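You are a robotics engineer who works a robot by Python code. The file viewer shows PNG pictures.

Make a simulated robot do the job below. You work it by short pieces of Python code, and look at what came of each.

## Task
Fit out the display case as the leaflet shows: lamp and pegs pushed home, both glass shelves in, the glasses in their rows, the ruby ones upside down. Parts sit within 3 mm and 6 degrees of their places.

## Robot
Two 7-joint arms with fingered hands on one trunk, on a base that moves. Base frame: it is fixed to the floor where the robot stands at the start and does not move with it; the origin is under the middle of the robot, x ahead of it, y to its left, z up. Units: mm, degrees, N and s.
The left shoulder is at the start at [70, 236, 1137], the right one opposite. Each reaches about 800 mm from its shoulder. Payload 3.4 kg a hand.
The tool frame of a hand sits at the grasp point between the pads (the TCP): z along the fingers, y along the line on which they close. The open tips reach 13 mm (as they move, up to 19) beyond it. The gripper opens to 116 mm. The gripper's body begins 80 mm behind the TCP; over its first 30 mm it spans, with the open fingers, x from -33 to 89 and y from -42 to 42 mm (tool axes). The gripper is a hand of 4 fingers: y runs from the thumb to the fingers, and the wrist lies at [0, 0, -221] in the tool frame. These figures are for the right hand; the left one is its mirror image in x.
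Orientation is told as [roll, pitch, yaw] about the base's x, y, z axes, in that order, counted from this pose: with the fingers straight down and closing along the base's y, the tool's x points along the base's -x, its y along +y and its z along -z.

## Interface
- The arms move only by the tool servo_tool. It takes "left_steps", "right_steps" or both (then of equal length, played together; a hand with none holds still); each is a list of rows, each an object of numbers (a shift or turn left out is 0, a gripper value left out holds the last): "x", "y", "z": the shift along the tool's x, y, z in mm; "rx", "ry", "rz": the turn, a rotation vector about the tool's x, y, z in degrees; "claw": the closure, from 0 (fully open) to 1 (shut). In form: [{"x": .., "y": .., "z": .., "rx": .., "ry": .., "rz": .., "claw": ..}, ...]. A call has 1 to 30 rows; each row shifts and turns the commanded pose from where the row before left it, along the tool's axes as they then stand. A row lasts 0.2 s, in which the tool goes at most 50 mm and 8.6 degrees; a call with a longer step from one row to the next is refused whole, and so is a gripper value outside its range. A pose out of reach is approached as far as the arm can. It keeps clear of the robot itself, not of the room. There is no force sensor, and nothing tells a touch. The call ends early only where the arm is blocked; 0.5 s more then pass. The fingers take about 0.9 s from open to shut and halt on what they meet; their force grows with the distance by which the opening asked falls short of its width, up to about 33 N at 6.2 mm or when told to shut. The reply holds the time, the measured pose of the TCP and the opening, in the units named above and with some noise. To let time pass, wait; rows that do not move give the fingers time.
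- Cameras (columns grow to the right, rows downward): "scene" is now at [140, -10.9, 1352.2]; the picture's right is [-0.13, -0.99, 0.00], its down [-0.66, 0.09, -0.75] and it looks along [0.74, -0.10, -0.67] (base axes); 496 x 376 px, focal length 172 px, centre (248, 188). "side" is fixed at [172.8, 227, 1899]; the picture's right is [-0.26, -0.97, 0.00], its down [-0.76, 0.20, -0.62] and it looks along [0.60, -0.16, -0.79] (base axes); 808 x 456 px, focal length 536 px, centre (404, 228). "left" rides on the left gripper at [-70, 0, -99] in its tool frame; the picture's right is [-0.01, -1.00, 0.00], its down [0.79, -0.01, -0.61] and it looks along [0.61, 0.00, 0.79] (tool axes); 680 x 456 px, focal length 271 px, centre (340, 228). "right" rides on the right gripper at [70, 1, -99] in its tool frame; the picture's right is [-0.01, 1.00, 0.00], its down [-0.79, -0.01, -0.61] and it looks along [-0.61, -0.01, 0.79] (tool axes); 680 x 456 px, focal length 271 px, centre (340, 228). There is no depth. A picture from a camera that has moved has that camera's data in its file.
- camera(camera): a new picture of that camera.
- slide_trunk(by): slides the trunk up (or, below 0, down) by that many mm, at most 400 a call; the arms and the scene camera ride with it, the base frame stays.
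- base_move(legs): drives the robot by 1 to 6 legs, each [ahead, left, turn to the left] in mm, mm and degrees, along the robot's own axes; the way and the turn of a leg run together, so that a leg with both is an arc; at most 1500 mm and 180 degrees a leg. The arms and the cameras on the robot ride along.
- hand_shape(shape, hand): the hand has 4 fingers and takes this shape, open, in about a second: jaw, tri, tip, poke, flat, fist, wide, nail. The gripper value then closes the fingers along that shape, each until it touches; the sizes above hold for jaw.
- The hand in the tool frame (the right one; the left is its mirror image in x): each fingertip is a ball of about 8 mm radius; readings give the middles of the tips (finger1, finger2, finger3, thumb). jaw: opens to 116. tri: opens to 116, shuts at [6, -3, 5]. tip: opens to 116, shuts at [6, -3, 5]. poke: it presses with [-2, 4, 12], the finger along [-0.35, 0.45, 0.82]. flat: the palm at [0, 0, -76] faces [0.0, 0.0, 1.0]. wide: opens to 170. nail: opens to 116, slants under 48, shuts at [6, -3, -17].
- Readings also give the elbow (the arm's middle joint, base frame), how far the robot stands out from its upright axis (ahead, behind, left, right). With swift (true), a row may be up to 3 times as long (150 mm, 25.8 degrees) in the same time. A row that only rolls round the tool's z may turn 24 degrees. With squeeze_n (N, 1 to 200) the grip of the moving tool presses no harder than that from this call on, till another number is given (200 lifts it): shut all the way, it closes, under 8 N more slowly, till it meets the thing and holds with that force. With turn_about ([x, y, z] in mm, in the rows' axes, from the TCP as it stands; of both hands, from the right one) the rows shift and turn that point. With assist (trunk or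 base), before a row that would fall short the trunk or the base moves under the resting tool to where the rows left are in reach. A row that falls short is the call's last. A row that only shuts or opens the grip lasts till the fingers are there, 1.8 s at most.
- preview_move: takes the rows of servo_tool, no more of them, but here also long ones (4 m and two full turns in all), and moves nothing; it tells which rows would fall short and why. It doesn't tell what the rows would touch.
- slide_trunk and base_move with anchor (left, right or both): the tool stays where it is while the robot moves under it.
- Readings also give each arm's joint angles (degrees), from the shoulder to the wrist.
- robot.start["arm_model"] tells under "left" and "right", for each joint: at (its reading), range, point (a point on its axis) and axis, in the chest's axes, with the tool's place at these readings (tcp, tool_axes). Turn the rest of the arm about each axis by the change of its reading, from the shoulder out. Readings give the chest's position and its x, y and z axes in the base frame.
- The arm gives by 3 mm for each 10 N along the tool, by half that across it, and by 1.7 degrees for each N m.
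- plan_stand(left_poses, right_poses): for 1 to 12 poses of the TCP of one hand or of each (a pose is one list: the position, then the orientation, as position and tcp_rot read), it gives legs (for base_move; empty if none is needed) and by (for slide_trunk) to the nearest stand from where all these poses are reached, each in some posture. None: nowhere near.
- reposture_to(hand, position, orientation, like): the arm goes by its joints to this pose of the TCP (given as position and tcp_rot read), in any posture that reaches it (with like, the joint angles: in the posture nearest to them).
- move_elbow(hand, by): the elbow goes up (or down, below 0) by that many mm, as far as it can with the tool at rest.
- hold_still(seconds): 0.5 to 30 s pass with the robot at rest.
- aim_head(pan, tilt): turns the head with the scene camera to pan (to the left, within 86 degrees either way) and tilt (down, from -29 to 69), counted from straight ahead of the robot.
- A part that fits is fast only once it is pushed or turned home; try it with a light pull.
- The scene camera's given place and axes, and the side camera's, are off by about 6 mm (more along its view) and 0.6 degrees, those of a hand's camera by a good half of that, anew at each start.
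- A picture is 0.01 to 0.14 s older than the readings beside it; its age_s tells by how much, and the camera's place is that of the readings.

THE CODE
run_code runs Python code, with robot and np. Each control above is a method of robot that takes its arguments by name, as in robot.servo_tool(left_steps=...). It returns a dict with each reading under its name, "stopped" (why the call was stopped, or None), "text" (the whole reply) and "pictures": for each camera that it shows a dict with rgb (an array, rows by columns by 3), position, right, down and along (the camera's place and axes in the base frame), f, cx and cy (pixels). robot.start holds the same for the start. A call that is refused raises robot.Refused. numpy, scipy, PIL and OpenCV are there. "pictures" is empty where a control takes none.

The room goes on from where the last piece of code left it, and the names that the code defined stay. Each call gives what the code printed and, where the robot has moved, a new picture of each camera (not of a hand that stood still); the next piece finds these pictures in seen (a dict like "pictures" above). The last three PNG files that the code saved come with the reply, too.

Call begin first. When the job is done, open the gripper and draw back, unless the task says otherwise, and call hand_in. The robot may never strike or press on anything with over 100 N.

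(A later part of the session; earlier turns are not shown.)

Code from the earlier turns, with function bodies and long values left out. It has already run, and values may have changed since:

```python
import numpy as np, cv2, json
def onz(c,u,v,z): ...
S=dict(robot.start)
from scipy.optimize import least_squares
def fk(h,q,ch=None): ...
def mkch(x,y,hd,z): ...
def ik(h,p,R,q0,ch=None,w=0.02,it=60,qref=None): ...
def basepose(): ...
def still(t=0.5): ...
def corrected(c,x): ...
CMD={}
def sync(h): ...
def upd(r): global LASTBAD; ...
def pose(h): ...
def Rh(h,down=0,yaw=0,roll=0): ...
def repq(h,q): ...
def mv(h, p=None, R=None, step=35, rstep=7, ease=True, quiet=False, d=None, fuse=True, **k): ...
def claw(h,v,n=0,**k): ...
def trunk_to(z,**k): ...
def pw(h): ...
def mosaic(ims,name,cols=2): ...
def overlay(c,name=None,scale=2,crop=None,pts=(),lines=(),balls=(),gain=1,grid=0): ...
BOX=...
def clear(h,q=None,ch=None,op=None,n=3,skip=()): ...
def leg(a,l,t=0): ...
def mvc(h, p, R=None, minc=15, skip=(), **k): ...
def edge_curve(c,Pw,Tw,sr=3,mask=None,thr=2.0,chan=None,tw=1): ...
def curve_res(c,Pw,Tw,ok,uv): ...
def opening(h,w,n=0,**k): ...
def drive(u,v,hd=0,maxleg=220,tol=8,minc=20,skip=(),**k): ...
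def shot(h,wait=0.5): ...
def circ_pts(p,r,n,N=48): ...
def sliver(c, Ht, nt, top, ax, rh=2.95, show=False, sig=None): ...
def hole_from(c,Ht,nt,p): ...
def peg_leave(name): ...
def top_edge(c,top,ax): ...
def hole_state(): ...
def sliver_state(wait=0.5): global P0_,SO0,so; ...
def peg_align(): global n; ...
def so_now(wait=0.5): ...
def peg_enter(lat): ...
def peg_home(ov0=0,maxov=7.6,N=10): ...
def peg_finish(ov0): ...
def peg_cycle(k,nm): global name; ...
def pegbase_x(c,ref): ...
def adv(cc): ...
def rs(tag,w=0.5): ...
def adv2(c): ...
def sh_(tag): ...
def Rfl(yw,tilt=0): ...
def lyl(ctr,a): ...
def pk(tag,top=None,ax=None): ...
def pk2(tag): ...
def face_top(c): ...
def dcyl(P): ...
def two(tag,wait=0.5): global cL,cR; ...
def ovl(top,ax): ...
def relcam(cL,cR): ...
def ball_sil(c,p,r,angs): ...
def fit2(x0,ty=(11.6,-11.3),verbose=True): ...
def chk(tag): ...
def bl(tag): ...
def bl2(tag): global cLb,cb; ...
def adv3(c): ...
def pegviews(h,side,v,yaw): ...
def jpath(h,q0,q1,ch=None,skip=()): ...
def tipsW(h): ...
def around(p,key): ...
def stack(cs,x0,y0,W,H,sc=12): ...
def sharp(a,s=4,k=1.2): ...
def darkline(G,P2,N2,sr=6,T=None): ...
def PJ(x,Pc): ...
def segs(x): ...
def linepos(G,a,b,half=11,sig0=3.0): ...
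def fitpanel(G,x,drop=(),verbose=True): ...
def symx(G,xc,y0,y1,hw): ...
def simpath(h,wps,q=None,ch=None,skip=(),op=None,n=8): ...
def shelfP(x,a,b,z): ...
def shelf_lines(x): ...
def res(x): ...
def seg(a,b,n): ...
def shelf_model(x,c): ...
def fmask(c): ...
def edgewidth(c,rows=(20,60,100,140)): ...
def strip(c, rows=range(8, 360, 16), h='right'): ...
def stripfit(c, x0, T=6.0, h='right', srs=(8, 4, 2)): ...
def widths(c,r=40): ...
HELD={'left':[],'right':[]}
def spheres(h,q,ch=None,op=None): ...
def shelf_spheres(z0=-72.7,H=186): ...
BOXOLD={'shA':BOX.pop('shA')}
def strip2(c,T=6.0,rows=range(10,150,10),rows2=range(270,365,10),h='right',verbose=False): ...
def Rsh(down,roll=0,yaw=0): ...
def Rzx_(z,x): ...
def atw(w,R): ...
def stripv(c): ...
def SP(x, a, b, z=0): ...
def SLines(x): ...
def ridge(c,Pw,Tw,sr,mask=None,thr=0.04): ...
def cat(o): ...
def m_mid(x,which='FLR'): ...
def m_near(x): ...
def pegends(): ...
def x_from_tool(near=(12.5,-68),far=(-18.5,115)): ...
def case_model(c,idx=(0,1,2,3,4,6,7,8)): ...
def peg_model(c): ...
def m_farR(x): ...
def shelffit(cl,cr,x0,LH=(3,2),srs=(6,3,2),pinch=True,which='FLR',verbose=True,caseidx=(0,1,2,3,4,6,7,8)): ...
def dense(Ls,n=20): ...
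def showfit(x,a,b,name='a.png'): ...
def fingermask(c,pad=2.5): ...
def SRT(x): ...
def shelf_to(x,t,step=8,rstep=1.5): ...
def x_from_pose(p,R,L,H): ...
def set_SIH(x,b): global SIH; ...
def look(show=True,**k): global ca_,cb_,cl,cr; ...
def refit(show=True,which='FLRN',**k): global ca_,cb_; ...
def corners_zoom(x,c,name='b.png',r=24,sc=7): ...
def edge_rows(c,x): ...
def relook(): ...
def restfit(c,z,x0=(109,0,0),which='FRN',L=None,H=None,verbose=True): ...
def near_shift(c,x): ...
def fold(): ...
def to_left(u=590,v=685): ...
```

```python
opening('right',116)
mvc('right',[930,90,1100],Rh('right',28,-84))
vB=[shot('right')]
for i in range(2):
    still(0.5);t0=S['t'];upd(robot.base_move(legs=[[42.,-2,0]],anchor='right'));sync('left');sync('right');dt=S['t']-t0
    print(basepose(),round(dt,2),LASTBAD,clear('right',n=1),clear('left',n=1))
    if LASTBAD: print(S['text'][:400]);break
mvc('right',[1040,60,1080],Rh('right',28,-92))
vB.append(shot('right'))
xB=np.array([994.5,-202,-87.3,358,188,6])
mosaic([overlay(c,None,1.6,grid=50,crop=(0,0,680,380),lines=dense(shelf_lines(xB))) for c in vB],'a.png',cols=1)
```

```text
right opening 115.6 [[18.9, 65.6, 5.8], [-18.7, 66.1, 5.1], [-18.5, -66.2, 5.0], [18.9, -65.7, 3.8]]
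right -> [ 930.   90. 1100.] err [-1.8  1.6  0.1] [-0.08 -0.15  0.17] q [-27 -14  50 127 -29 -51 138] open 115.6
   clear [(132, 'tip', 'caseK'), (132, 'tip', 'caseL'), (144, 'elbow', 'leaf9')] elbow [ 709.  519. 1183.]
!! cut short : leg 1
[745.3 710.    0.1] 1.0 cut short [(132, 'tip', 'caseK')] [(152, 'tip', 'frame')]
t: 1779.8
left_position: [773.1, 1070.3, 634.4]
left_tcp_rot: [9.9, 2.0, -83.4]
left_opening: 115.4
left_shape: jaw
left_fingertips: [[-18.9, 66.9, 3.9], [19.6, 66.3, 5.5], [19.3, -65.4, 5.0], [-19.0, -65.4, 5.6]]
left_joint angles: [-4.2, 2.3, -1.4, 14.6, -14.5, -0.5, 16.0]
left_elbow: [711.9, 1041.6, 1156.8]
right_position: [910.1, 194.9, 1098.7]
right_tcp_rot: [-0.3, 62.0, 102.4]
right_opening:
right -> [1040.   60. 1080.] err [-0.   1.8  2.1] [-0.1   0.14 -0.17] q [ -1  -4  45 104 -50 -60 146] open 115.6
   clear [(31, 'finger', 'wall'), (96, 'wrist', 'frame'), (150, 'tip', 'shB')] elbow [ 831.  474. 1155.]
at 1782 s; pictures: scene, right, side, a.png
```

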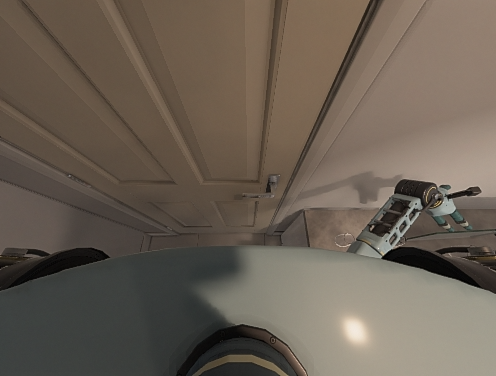

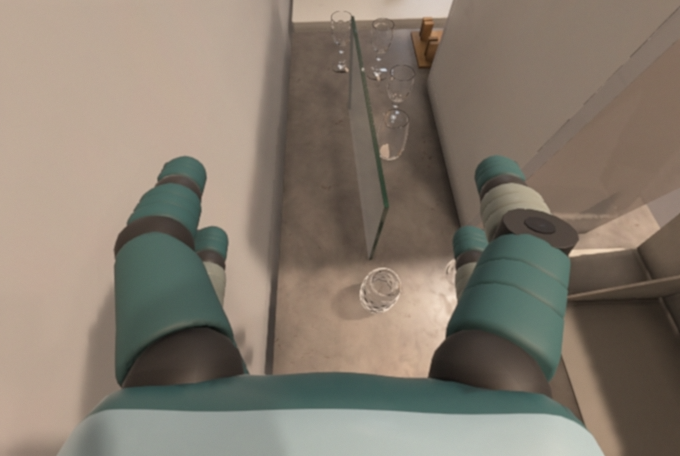

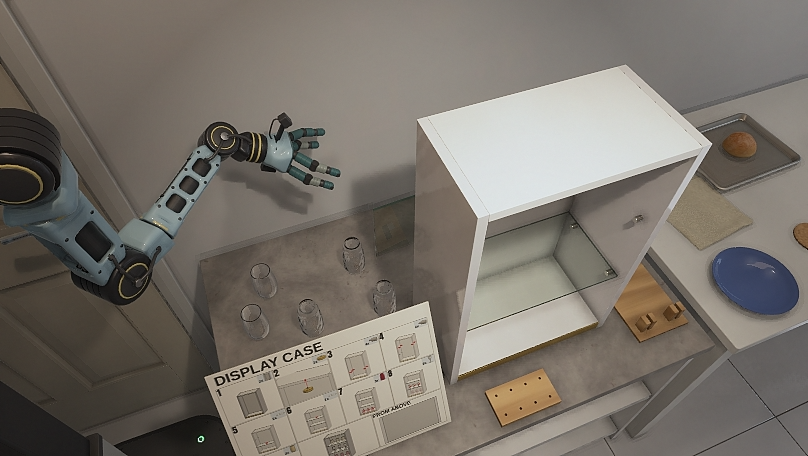

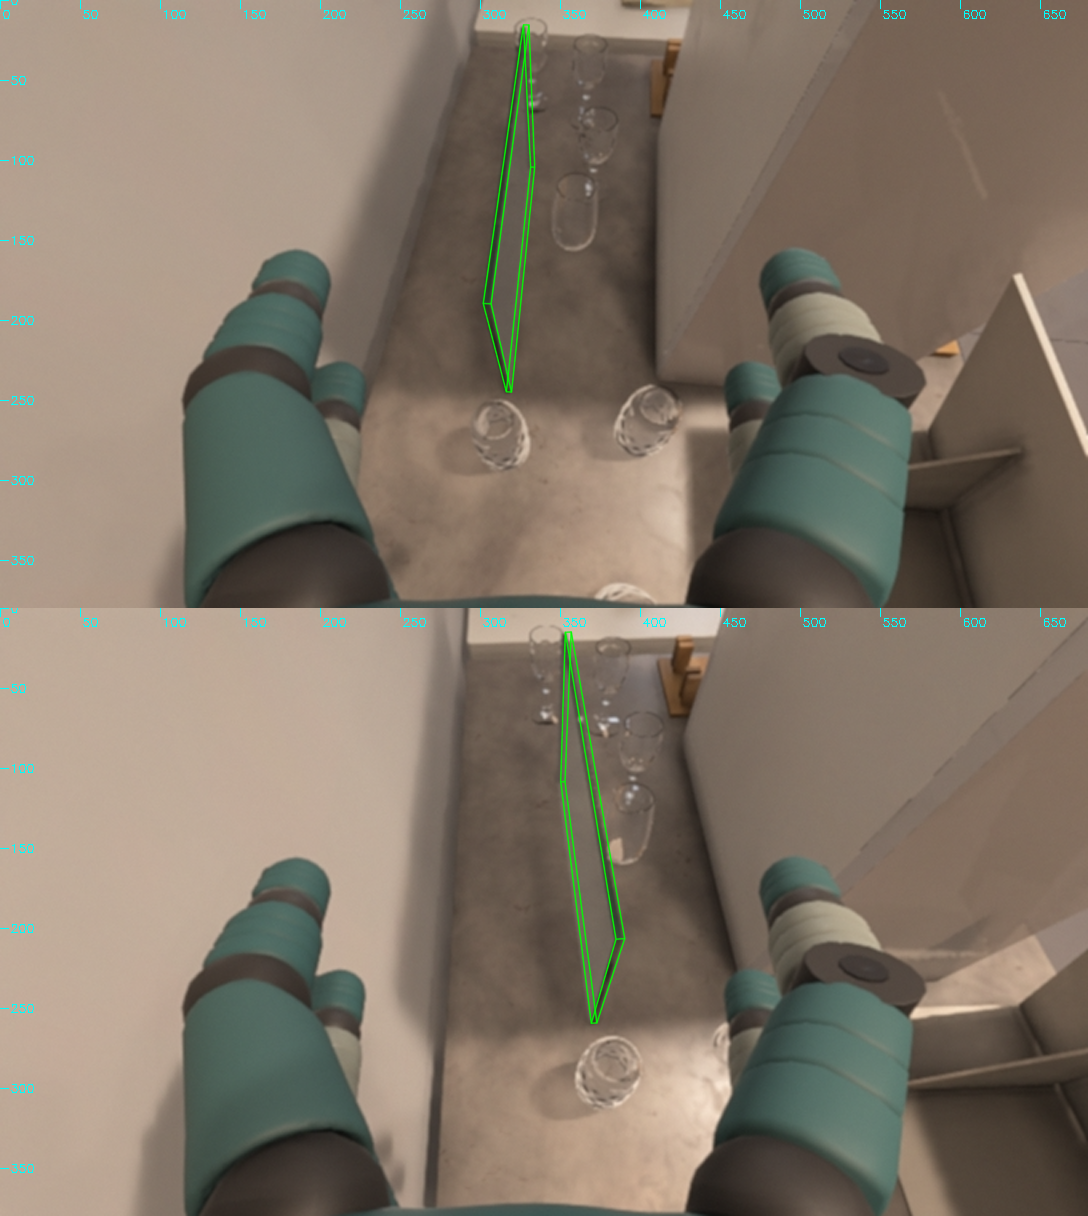

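```python
def shelf_mid(x,c=None):
    L,H=358,188;return cat([seg(shelfP(x,-L/2+5,0,743+H),shelfP(x,L/2-5,0,743+H),50)]+[seg(shelfP(x,a*L/2,0,750),shelfP(x,a*L/2,0,743+H-8),20) for a in(1,-1)])
def fitstand(vs,x):
    y=np.r_[x[:3],np.zeros(6*len(vs))]
    for sr in(3,2):
        E=[ridge(corrected(c,y[3+6*i:9+6*i]),*shelf_mid(y),sr,fingermask(c,3)) for i,c in enumerate(vs)]
        s=least_squares(lambda y:np.concatenate([curve_res(corrected(c,y[3+6*i:9+6*i]),*shelf_mid(y),*E[i])/0.4 for i,c in enumerate(vs)]+[(y[3:].reshape(-1,6)/[.5,.5,.5,.08,.08,.08]).ravel()*3]),y,loss='soft_l1',x_scale='jac');y=s.x
    print(y[:3],y[3:].round(2),np.median(abs(s.fun)),[int(e[0].sum()) for e in E]);return np.r_[y[:3],358,188,6]
xB=fitstand(vB,xB)
for i in range(2):
    still(0.5);t0=S['t'];upd(robot.base_move(legs=[[38.,-2,0]],anchor='right'));sync('left');sync('right');dt=S['t']-t0
    print(basepose(),round(dt,2),LASTBAD,clear('right',n=1),clear('left',n=1))
    if LASTBAD: print(S['text'][:100]);break
print(S['stands out'],S['right_joint angles'])
```

```text
[ 997.02 -200.85  -86.81] [-0.05 -0.07 -0.03  0.03 -0.01 -0.09  0.06  0.04 -0.02  0.    0.06  0.03] 0.31656923537341 [84, 88]
[782.5 712.8  -0.1] 1.5 None [(33, 'finger', 'wall')] [(115, 'tip', 'frame')]
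[823.5 710.6   0.2] 1.7 None [(34, 'finger', 'wall')] [(78, 'tip', 'frame')]
[292.0, 263.0, 303.0, 673.0] [-12.4, -8.6, 50.0, 114.9, -41.8, -56.2, 143.0]
at 1786 s; pictures: scene, left, side
```

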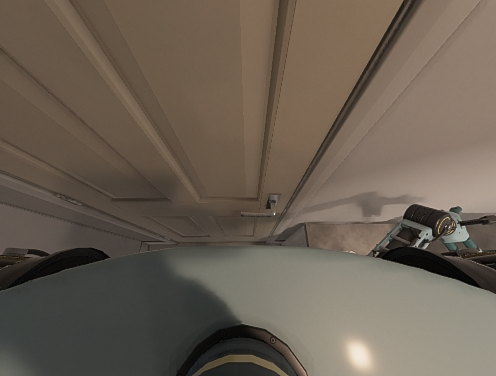

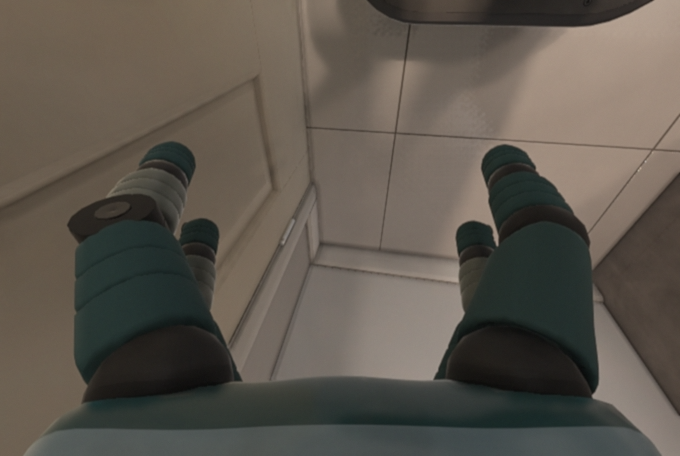

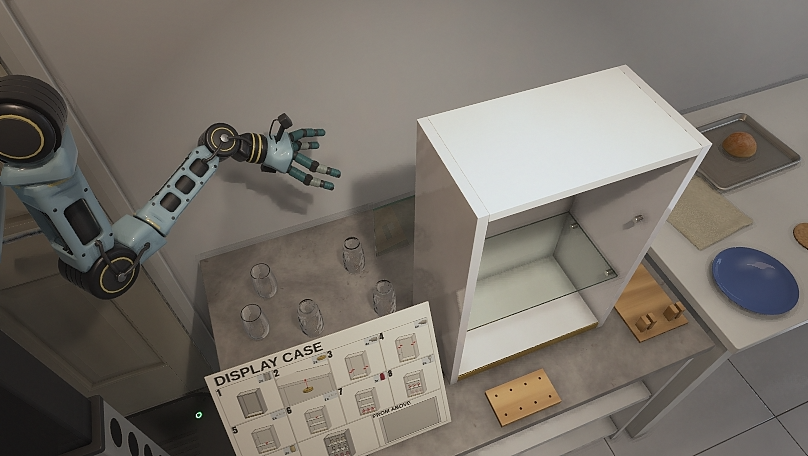

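```python
opening('right',44)
QH2=[-12,22,0,20,0,0,0];print(jpath('left',S['left_joint angles'],QH2),fk('left',QH2)[0]);repq('left',QH2)
mvc('right',[990,-10,1060],Rh('right',45,-86.8))
trunk_to(1250,anchor='right')
print(S['right_joint angles'],clear('right'))
RB=Rh('right',55,-86.8);pB=shelfP(xB,-15,0,906)
for zc_ in(1250,1180,1120):
    print(zc_);simpath('right',[(pB+[0,0,70],RB),(pB,RB),([1055,-186,915],Rh('right',55,-90)),([1055,110,915],Rh('right',55,-90)),([1055,95,906],Rh('right',90,-90)),([1055,95,858],Rh('right',90,-90))],ch=mkch(*basepose(),zc_),q=ik('right',*CMD['right'],S['right_joint angles'],mkch(*basepose(),zc_))[0],skip=('shB',),op=30)
```

```text
right opening 42.9 [[20.1, 29.0, 4.9], [-18.8, 28.8, 4.7], [-19.3, -28.6, 5.1], [18.9, -30.3, 5.6]]
((77, 'tip', 'frame'), 13) [ 918.41 1234.27  688.94]
left at [ 917.71 1235.05  689.  ] err [-0.7  0.8  0.1] [ 0.06  0.06 -0.16] q [-12.5, 22.1, -0.3, 20.7, -13.9, -0.2, 14.4]
right -> [ 990.  -10. 1060.] err [-0.3  0.8  1. ] [-0.2   0.06 -0.07] q [-18   8  63 105  -4 -65 123] open 43.6
   clear [(103, 'wrist', 'wall'), (106, 'tip', 'shB'), (133, 'finger', 'caseK')] elbow [ 825.  405. 1169.]
chest [ 821.99  707.6  1250.4 ]
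[-16.1, 25.3, 71.8, 120.6, 6.2, -96.1, 117.1] [(80, 'elbow', 'leaf7'), (90, 'elbow', 'leaf9'), (103, 'wrist', 'wall')]
1250
[ 996. -186.  976.] e 0.0 q [ -4.  57.  65.  48.  14. -68. 107.] elbow [ 899.  230. 1124.] (89, 'elbow', 'leaf7')
[ 996. -186.  906.] e 0.0 q [  0.  56.  60.  37.  14. -55. 107.] elbow [ 909.  234. 1118.] (72, 'tip', 'am3')
[1055. -186.  915.] e 0.0 q [ 25.  62.  40.  20.   5. -51. 116.] elbow [ 961.  224. 1158.] (28, 'wrist', 'wall')
[1055.  110.  915.] e 0.0 q [-20.  10.  47. 123.  -5. -93. 140.] elbow [822. 404. 994.] (28, 'wrist', 'wall')
[1055.   95.  906.] e 0.0 q [ -11.   31.   57.   96.   28. -114.  133.] elbow [ 867.  313. 1029.] (28, 'wrist', 'wall')
[1055.   95.  858.] e 0.0 q [ -12.   28.   55.   91.   26. -106.  132.] elbow [ 864.  325. 1021.] (23, 'tip', 'ru1')
1180
[ 996. -186.  976.] e 0.0 q [ -5.  62.  68.  53.  16. -77. 107.] elbow [ 896.  220. 1076.] (77, 'elbow', 'am2')
[ 996. -186.  906.] e 0.0 q [ -4.  58.  65.  48.  15. -68. 108.] elbow [ 897.  230. 1055.] (72, 'tip', 'am3')
[1055. -186.  915.] e 0.0 q [ 12.  63.  45.  39.  13. -66. 118.] elbow [ 935.  221. 1082.] (28, 'wrist', 'wall')
[1055.  110.  915.] e 0.0 q [ -19.   19.   50.  129.    1. -106.  140.] elbow [828. 363. 937.] (28, 'wrist', 'wall')
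[1055.   95.  906.] e 0.0 q [ -29.   45.   60.  100.   53. -114.  149.] elbow [ 823.  262. 1020.] (28, 'wrist', 'wall')
[1055.   95.  858.] e 0.0 q [ -29.   42.   55.   97.   50. -107.  147.] elbow [ 817.  273. 1009.] (23, 'tip', 'ru1')
1120
[ 996. -186.  976.] e 0.0 q [-15.  70.  71.  52.  24. -82. 110.] elbow [ 886.  208. 1052.] (65, 'elbow', 'am2')
[ 996. -186.  906.] e 0.0 q [-15.  63.  67.  53.  24. -74. 111.] elbow [ 880.  218. 1022.] (72, 'tip', 'am3')
[1055. -186.  915.] e 0.0 q [ -2.  72.  42.  43.  29. -72. 123.] elbow [ 914.  208. 1055.] (28, 'wrist', 'wall')
[1055.  110.  915.] e 0.0 q [ -32.   37.   57.  132.   22. -114.  154.] elbow [800. 290. 938.] (23, 'elbow', 'am2')
[1055.   95.  906.] e 0.0 q [ -43.   55.   70.  101.   67. -114.  156.] elbow [ 809.  235. 1014.] (27, 'elbow', 'leaf7')
[1055.   95.  858.] e 0.0 q [ -44.   52.   64.  100.   65. -107.  155.] elbow [ 800.  244. 1003.] (23, 'tip', 'ru1')
at 1794 s; pictures: scene, right, left, side
```

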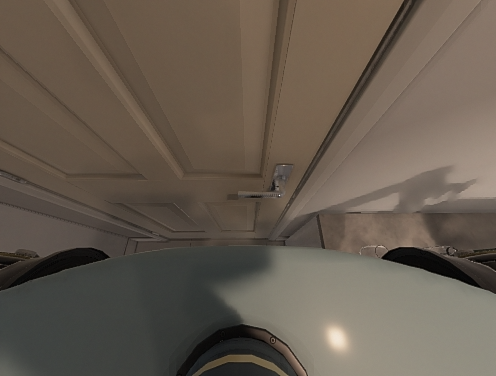

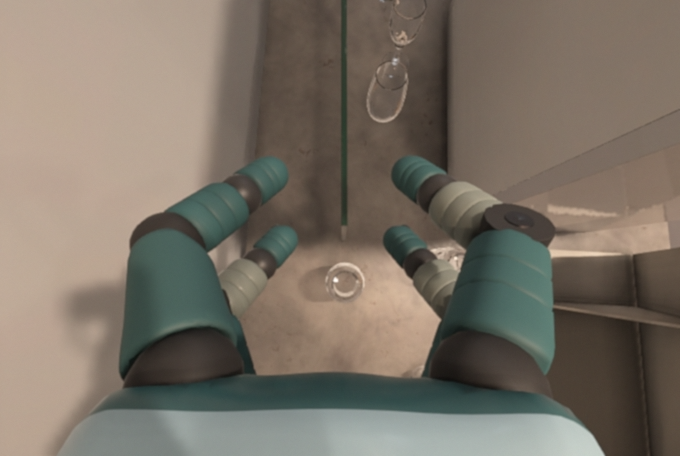

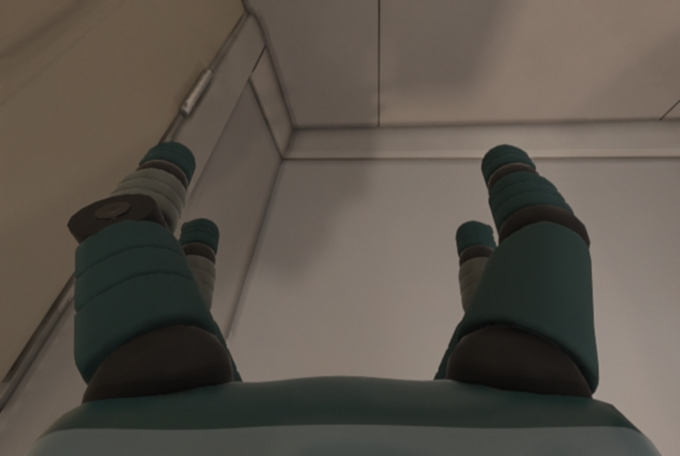

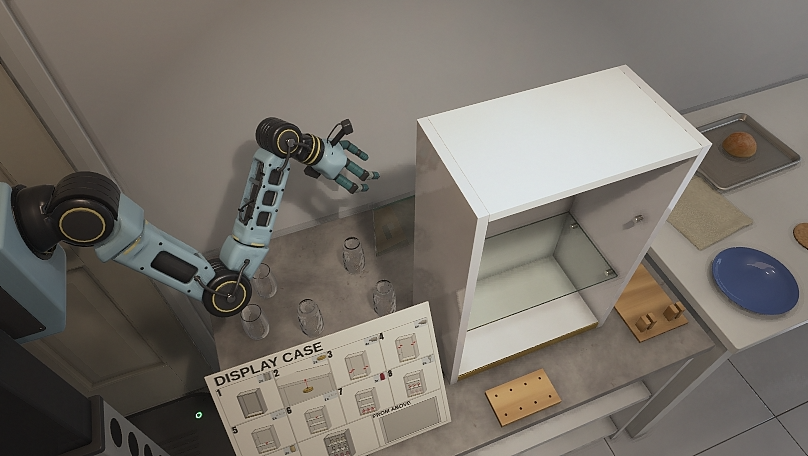

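```python
trunk_to(1220,anchor='right')
mvc('right',pB+[0,0,75],RB,step=25,skip=('shB',))
c=shot('right');vB.append(c);xB=fitstand(vB,xB)
def edge_in_tool(c,x):
    # centre line of the top edge measured in the picture, intersected with z=top, in the tool frame
    P,T=seg(shelfP(x,-170,0,931),shelfP(x,170,0,931),120);ok,uv=ridge(c,P,T,4,fingermask(c,2));p,R=c['tool']
    Q=np.array([onz(c,*k,931) for k in uv[ok]]);q=(Q-p)@R;A=np.c_[np.ones(len(q)),(Q-p)@(shelfP(x,1,0,0)-shelfP(x,0,0,0))];co=np.linalg.lstsq(A,q[:,1],rcond=None)[0]
    return round(co[0],2),round(np.degrees(co[1]),2),len(q)
print(edge_in_tool(c,xB),pose('right')[1][:,1])
overlay(c,'a.png',1.6,lines=dense(shelf_lines(xB)))
```

```text
chest [ 820.66  706.54 1219.8 ]
right -> [ 996.18 -185.87  981.  ] err [ 2.2 -1.4 -0.6] [ 0.2   0.01 -0.1 ] q [ -2  59  67  52  13 -74 107] open 43.6
   clear [(95, 'wrist', 'wall'), (111, 'wrist', 'caseK'), (111, 'wrist', 'caseL')] elbow [ 899.  223. 1100.]
[ 996.36 -200.89  -86.94] [ 0.04 -0.04 -0.02  0.02  0.02 -0.    0.05  0.03 -0.01  0.    0.11  0.16 -0.09  0.   -0.   -0.    0.05 -0.05] 0.2947597905666737 [84, 87, 50]
(np.float64(2.74), np.float64(0.15), 79) [-1.   -0.05  0.  ]
at 1799 s; pictures: scene, right, left, side, a.png
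```

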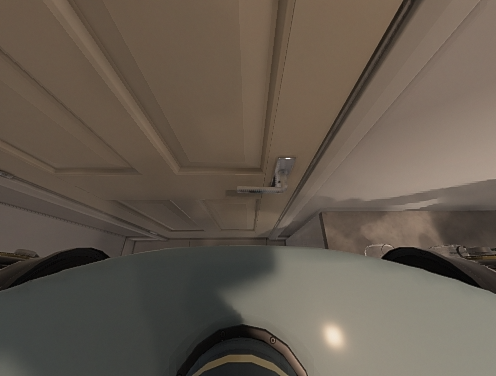

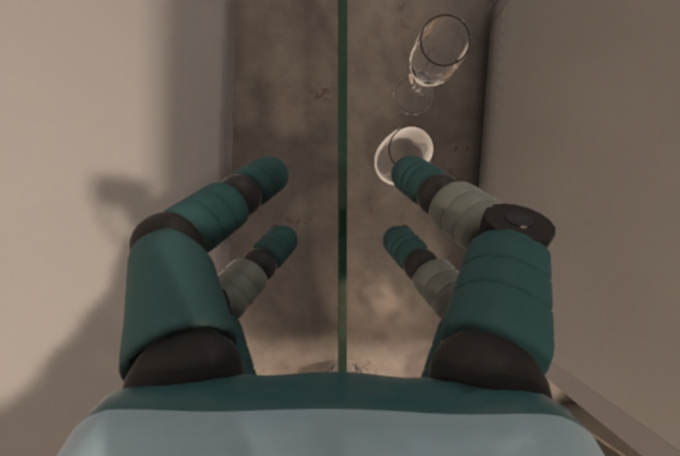

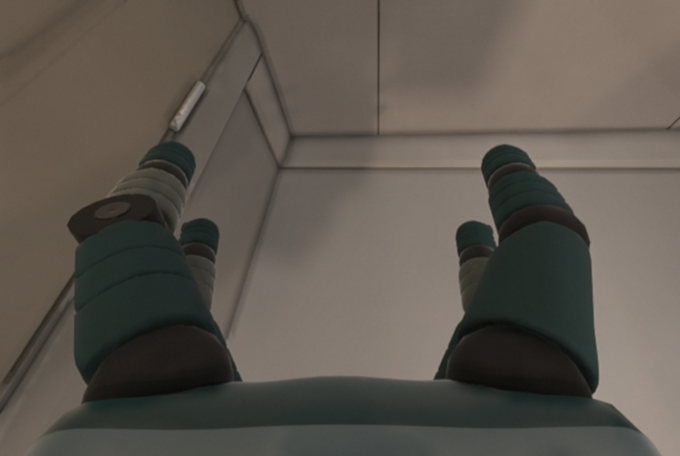

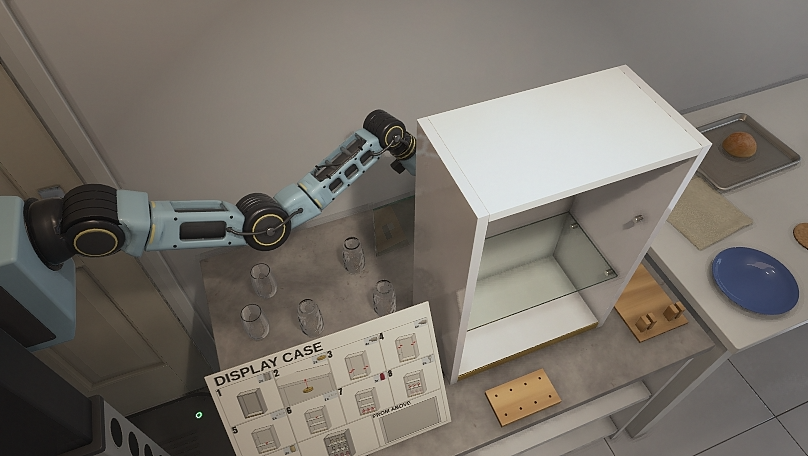

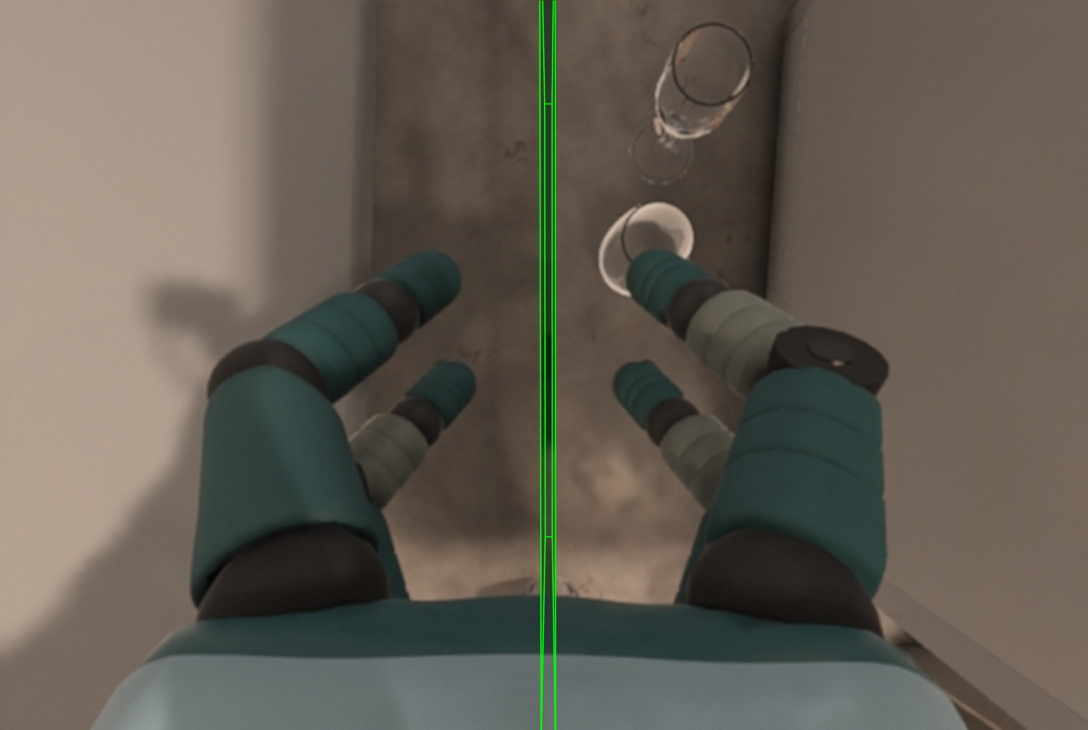

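```python
def ridge_w(c,Pw,Tw,sr,half,mask=None):
    # centre of a wide strip: mean of its two border edges
    o=[]
    for s in(-1,1): o.append(edge_curve(c,Pw+s*half,Tw,sr=sr,mask=mask,thr=3))
    return o[0][0]&o[1][0],(o[0][1]+o[1][1])/2
def edge_in_tool(c,x):
    P,T=seg(shelfP(x,-170,0,931),shelfP(x,170,0,931),200);k=(P-c['position'])@c['along']>20;P,T=P[k],T[k]
    ok,uv=ridge_w(c,P,T,3.5,shelfP(x,0,3,0)-shelfP(x,0,0,0),fingermask(c,1));p,R=c['tool']
    Q=np.array([onz(c,*k,931) for k in uv[ok]]);q=(Q-p)@R;A=np.c_[np.ones(len(q)),(Q-p)@(shelfP(x,1,0,0)-shelfP(x,0,0,0))]
    co=least_squares(lambda y:A@y-q[:,1],[0,0],loss='cauchy',f_scale=0.2).x
    return round(co[0],2),round(np.degrees(co[1]),2),len(q)
RB=Rh('right',55,-86.95)
mv('right',CMD['right'][0]+RB[:,1]*2.7+[0.4,-8,-40],RB,step=10);c=shot('right');e=edge_in_tool(c,xB);print(e)
mv('right',d=RB[:,1]*e[0]+[0,0,-35],step=8);c=shot('right');e=edge_in_tool(c,xB);print(e)
overlay(c,'a.png',1.6,lines=dense(shelf_lines(xB)))
```

```text
right -> [ 993.89 -194.02  941.  ] err [ 2.1 -0.1 -0. ] [0.2  0.01 0.05] q [ -2  59  64  45  15 -66 107] open 43.6
(np.float64(0.34), np.float64(-0.07), 103)
right -> [ 993.55 -194.04  906.  ] err [ 0.7  1.  -1.7] [0.2  0.01 0.05] q [  0  58  62  40  14 -60 107] open 43.6
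(np.float64(-0.78), np.float64(0.05), 76)
at 1803 s; pictures: scene, right, side, a.png
```

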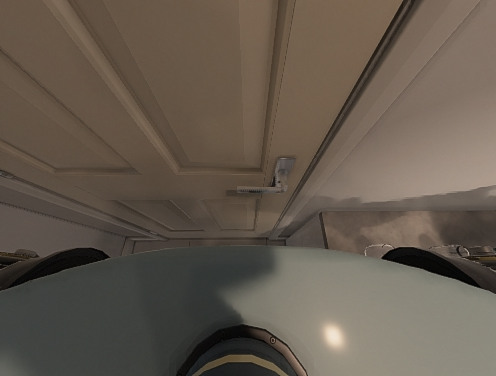

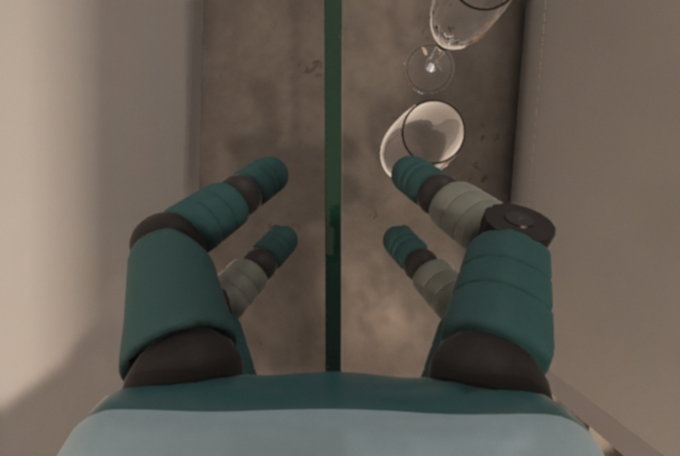

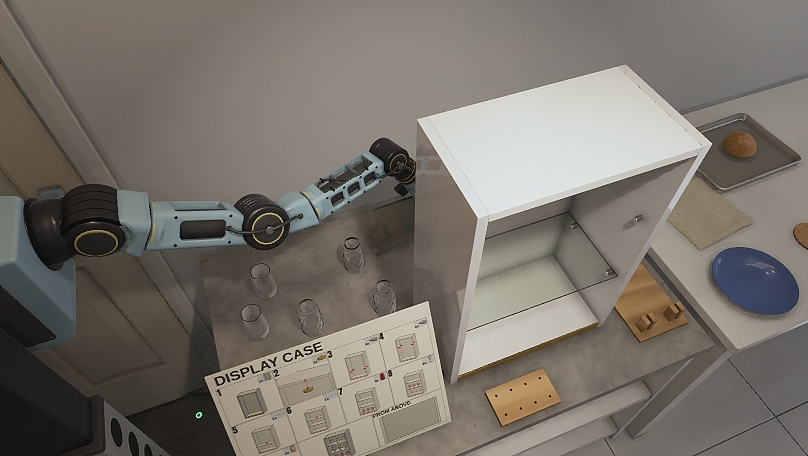

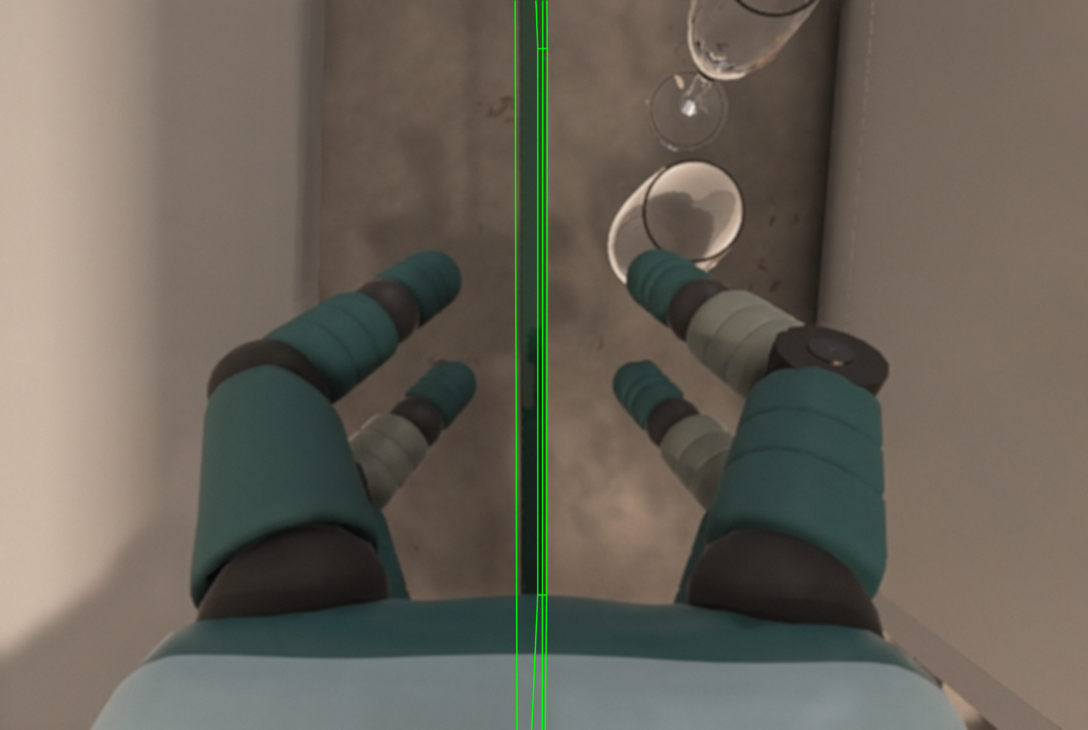

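```python
mv('right',d=RB[:,1]*-0.4,step=3,quiet=True)
opening('right',18);opening('right',9);claw('right',1,squeeze_n=200);g0=shot('right')
mv('right',d=[0,0,13],step=4);g1=shot('right')
def borders(c,rows=(20,80,140,290,350)):
    a=cv2.GaussianBlur(c['rgb'].astype(np.float32),(0,0),0.8);o=[]
    for r in rows:
        R_=a[r-3:r+4].mean(0);g=R_[:,1]-R_[:,0];m=(g>2).astype(np.uint8);n,lab,st,_=cv2.connectedComponentsWithStats(m[None]);cand=[i for i in range(1,n) if st[i,2]>6]
        if not cand:o.append(None);continue
        i=min(cand,key=lambda i:abs(st[i,0]+st[i,2]/2-335));l,w=st[i,0],st[i,2];gr=np.linalg.norm(R_[2:]-R_[:-2],axis=1);e=[]
        for j in(l,l+w-1):
            k=np.arange(j-3,j+4);wt=gr[k-1];wt=np.clip(wt-0.5*wt.max(),0,None);e.append((wt*k).sum()/wt.sum())
        o.append((round(float(np.mean(e)),1),round(float(e[1]-e[0]),1)))
    return o
print(borders(g0));print(borders(g1));mosaic([g0,g1],'a.png')
```

```text
right opening 18.0 [[18.2, 17.3, 5.1], [-18.8, 17.4, 4.5], [-19.7, -16.6, 5.2], [19.6, -18.0, 3.9]]
right opening 11.6 [[19.6, 7.4, 1.5], [-19.4, 8.6, 2.2], [-18.8, -9.0, 3.2], [17.8, -8.8, 1.9]]
right opening 11.5 [[19.0, 6.4, 1.7], [-19.0, 7.3, 2.2], [-19.5, -7.1, 3.2], [18.1, -8.1, 1.8]]
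right -> [ 993.95 -194.02  919.  ] err [ 3.1 -1.  -0.9] [0.49 0.11 0.09] q [ -1  58  62  43  14 -63 107] open 11.5
[(337.3, 17.1), (337.2, 17.0), (337.2, 16.9), (337.6, 15.3), (337.6, 15.3)]
[(336.0, 17.0), (336.4, 16.9), (336.8, 16.7), (337.6, 15.3), (338.1, 15.4)]
at 1811 s; pictures: scene, right, side, a.png
```

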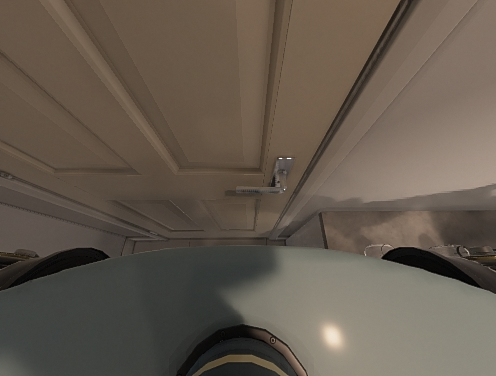

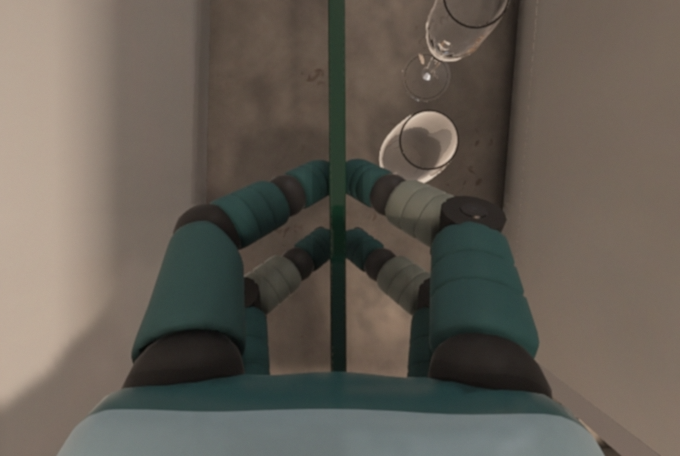

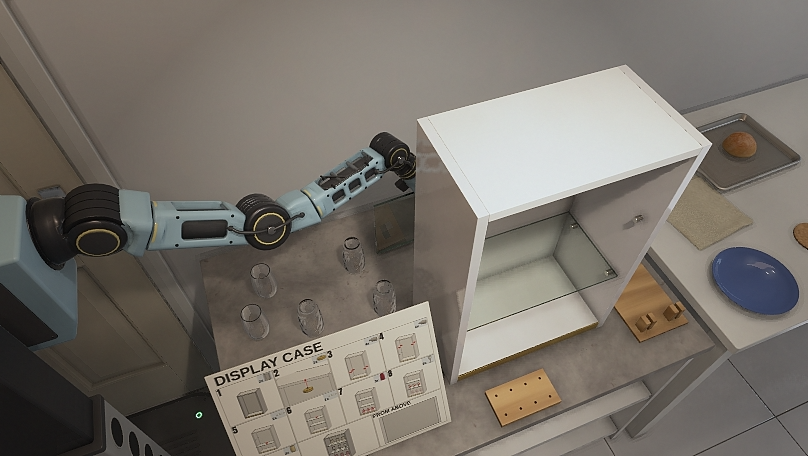

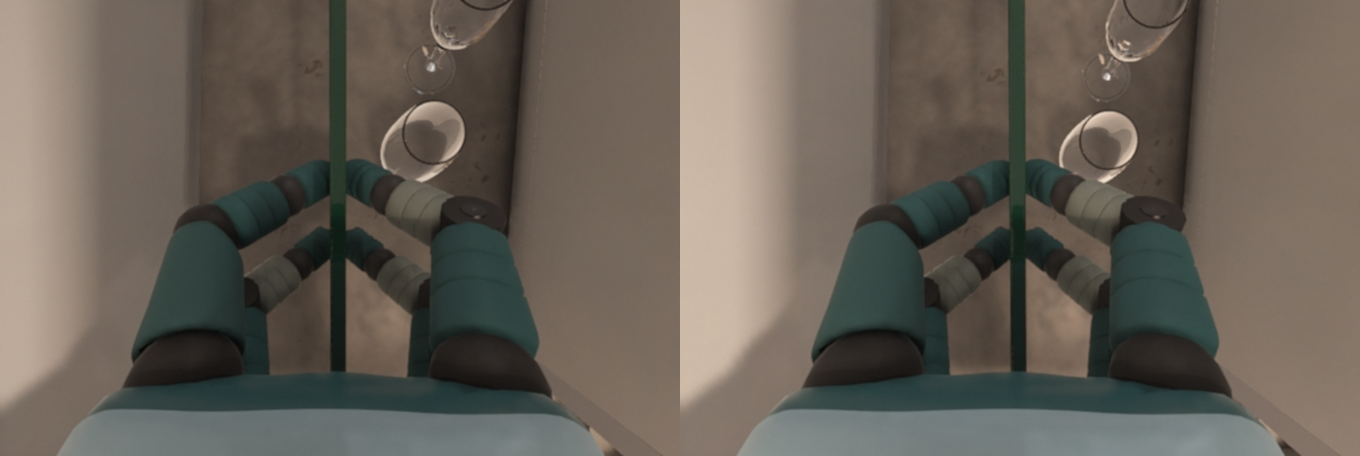

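```python
p,R=pose('right');xx=xB.copy()
HELD['right']=[(tuple((shelfP(xx,a_,0,z_)-p)@R),3) for a_ in np.linspace(-176,176,15) for z_ in(759,940)]+[(tuple((shelfP(xx,a_,0,z_)-p)@R),3) for a_ in(-176,176) for z_ in np.linspace(759,940,9)]
BOXOLD['shB']=BOX.pop('shB')
for k in('ru1','ru2','ru3','am1','am2','am3'):
    b_=BOX[k];BOX[k]=(b_[0]-4,b_[1]+4,b_[2]-4,b_[3]+4,742,845)
RB2=Rh('right',55,-90)
mvc('right',[1052,-184,921],RB2,step=8,rstep=1,skip=('table',),minc=12);print(borders(shot('right')))
mvc('right',[1054,-60,921],RB2,step=12,skip=('table',));print(borders(shot('right')))
trunk_to(1310,anchor='right');print(pw('right'),clear('right',skip=('table',)))
mvc('right',[1054,100,919],RB2,step=12,skip=('table',));c=shot('right');print(borders(c))
```

```text
right -> [1052. -184.  921.] err [ 1.6 -1.7 -1.8] [ 0.4  -0.16  0.21] q [ 11  59  48  39  10 -63 117] open 10.8
   clear [(35, 'wrist', 'wall'), (41, 'held', 'ru1'), (90, 'held', 'am3')] elbow [ 935.  229. 1104.]
[(335.6, 17.1), (336.0, 17.0), (336.1, 17.2), (337.0, 15.9), (337.3, 15.4)]
right -> [1054.  -60.  921.] err [ 1.7 -0.4 -0.3] [ 0.4  -0.16  0.21] q [ -8  34  58  90   6 -85 126] open 10.8
   clear [(30, 'wrist', 'wall'), (40, 'held', 'ru1'), (91, 'elbow', 'am2')] elbow [ 875.  297. 1008.]
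[(334.9, 17.1), (335.4, 16.9), (336.0, 16.8), (337.2, 15.3), (337.5, 14.4)]
chest [ 823.13  704.35 1310.5 ]
[1055.94  -60.52  919.4 ] [(29, 'wrist', 'wall'), (39, 'held', 'ru1'), (93, 'held', 'am3')]
right -> [1054.  100.  919.] err [ 1.7 -0.3  0.9] [ 0.    0.16 -0.11] q [-19   6  46 115  -9 -83 140] open 10.7
   clear [(29, 'wrist', 'wall'), (37, 'held', 'am1'), (38, 'held', 'ru1')] elbow [ 824.  420. 1048.]
[(333.3, 16.7), (334.0, 16.5), (333.7, 14.0), (336.6, 15.5), (337.2, 15.5)]
at 1823 s; pictures: scene, right, left, side
```

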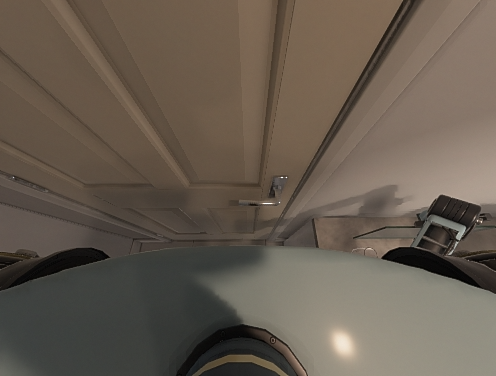

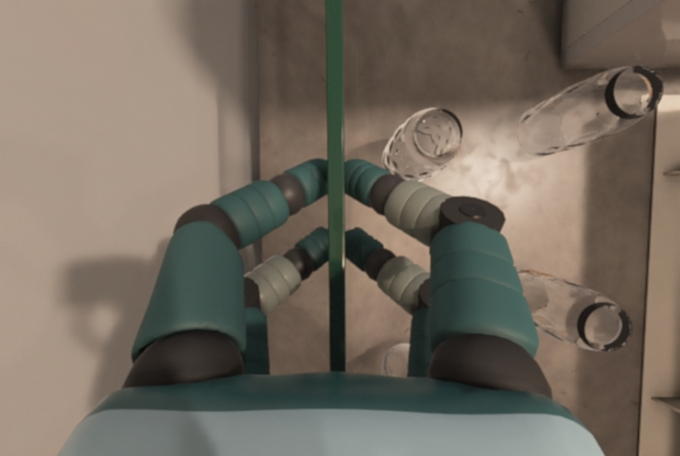

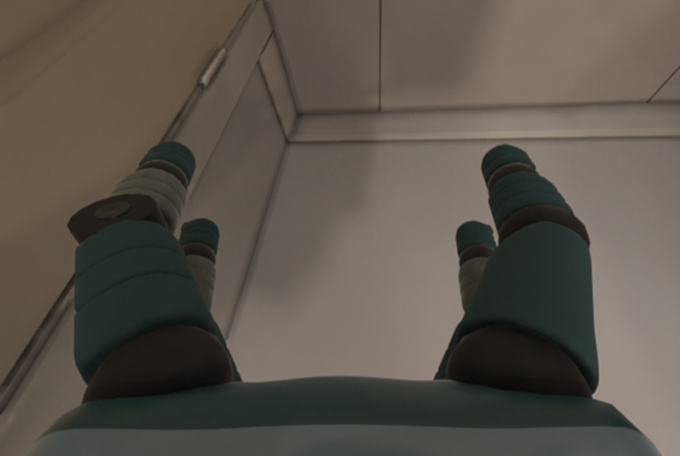

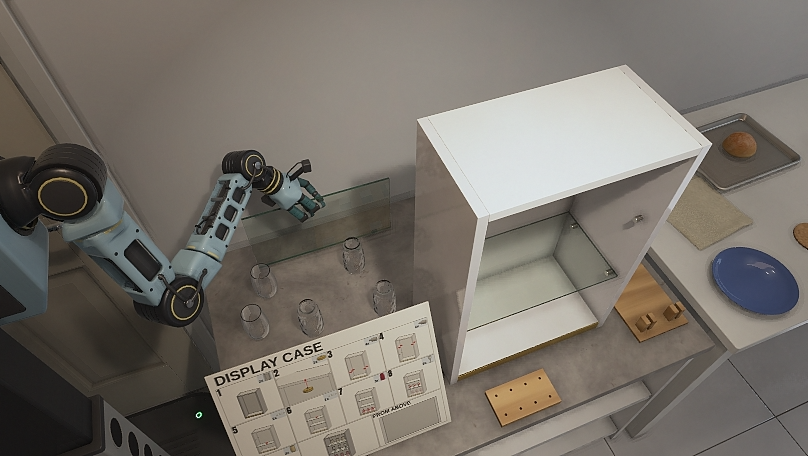

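```python
mv('right',[1054,100,909],step=3);c0=shot('right');print(borders(c0))
mv('right',[1054,100,904.5],step=1.5);c1=shot('right');print(borders(c1))
opening('right',17);c2=shot('right',0.8);print(borders(c2));c3=shot('right',0.5);print(borders(c3))
mosaic([c1,c3],'a.png')
```

```text
right -> [1054.  100.  909.] err [1.5 1.2 1.2] [ 0. -0. -0.] q [-19   6  45 114  -9 -81 140] open 10.7
[(333.3, 16.8), (333.9, 16.7), (333.6, 14.0), (336.6, 15.5), (337.2, 15.5)]
right -> [1054.   100.   904.5] err [-0.8  1.2  3.2] [-0.1 -0.  -0. ] q [-19   5  45 113 -10 -80 141] open 10.7
[(332.8, 17.1), (333.4, 16.5), (334.8, 16.9), (336.7, 15.5), (337.4, 15.4)]
right opening 15.0 [[19.3, 10.0, 1.8], [-19.3, 10.5, 1.9], [-19.2, -10.6, 3.1], [19.3, -11.6, 3.1]]
[(333.8, 16.9), (334.6, 16.5), (335.3, 16.0), (337.6, 14.6), (338.2, 15.2)]
[(334.3, 16.8), (334.9, 16.5), (335.9, 16.3), (337.8, 14.9), (338.5, 15.1)]
at 1830 s; pictures: scene, right, side, a.png
```

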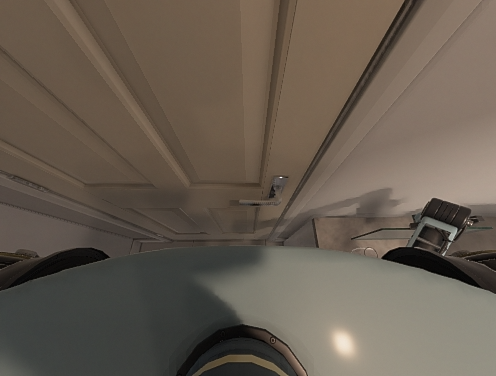

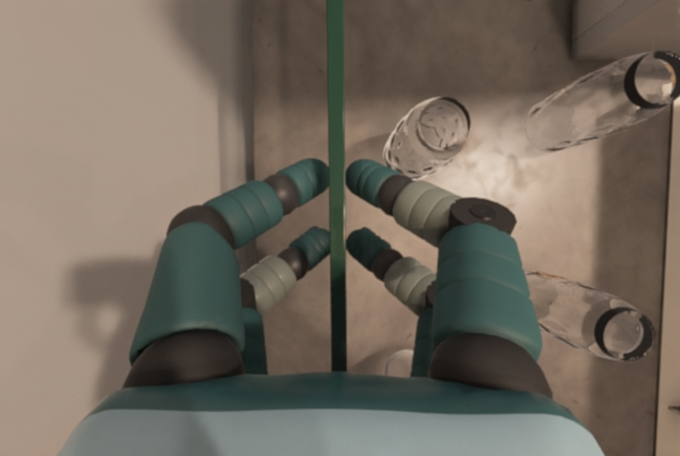

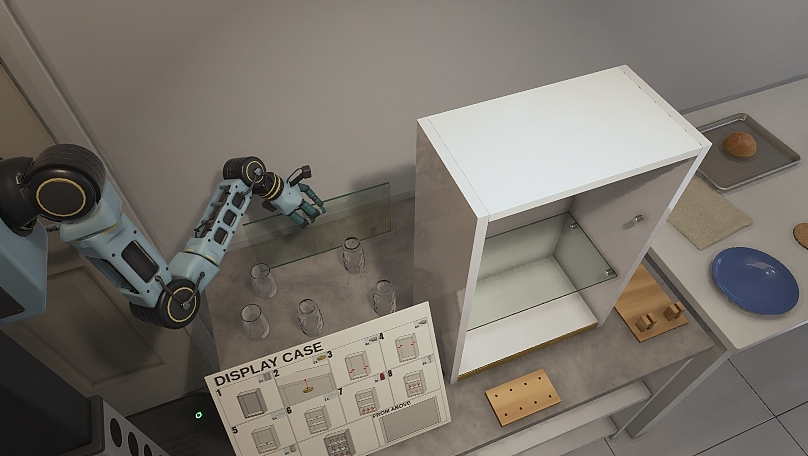

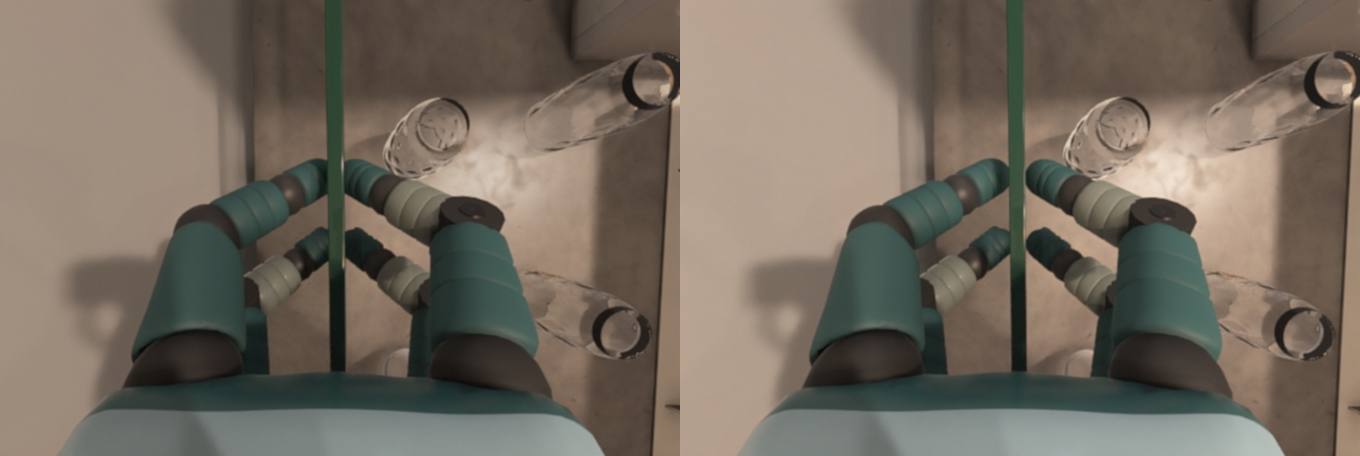

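```python
HELD['right']=[]
opening('right',22);c=shot('right',0.8);print(borders(c))
xB2=np.array([1054.5,93,-90.4,358,188,6]);print(edge_in_tool(c,xB2))
mvc('right',[1054,97,905],Rh('right',72,-90.3),step=4,rstep=2);c=shot('right');print(borders(c),edge_in_tool(c,xB2))
mvc('right',[1054,94,900],Rh('right',90,-90.3),step=4,rstep=2);c=shot('right');print(borders(c),strip2(c))
```

```text
right opening 21.7 [[18.4, 16.4, 3.9], [-19.1, 16.9, 4.0], [-18.7, -18.7, 4.3], [18.8, -18.0, 3.6]]
[(338.8, 16.9), (338.8, 15.4), (340.1, 15.9), (342.0, 15.0), (342.7, 15.2)]
Traceback (most recent call last):
  File "code256", line 3, in <module>
    xB2=np.array([1054.5,93,-90.4,358,188,6]);print(edge_in_tool(c,xB2))
                                                    ~~~~~~~~~~~~^^^^^^^
  File "code252", line 9, in edge_in_tool
    Q=np.array([onz(c,*k,931) for k in uv[ok]]);q=(Q-p)@R;A=np.c_[np.ones(len(q)),(Q-p)@(shelfP(x,1,0,0)-shelfP(x,0,0,0))]
                                                   ~^~
ValueError: operands could not be broadcast together with shapes (0,) (3,)
at 1832 s; pictures: scene, right, side
```

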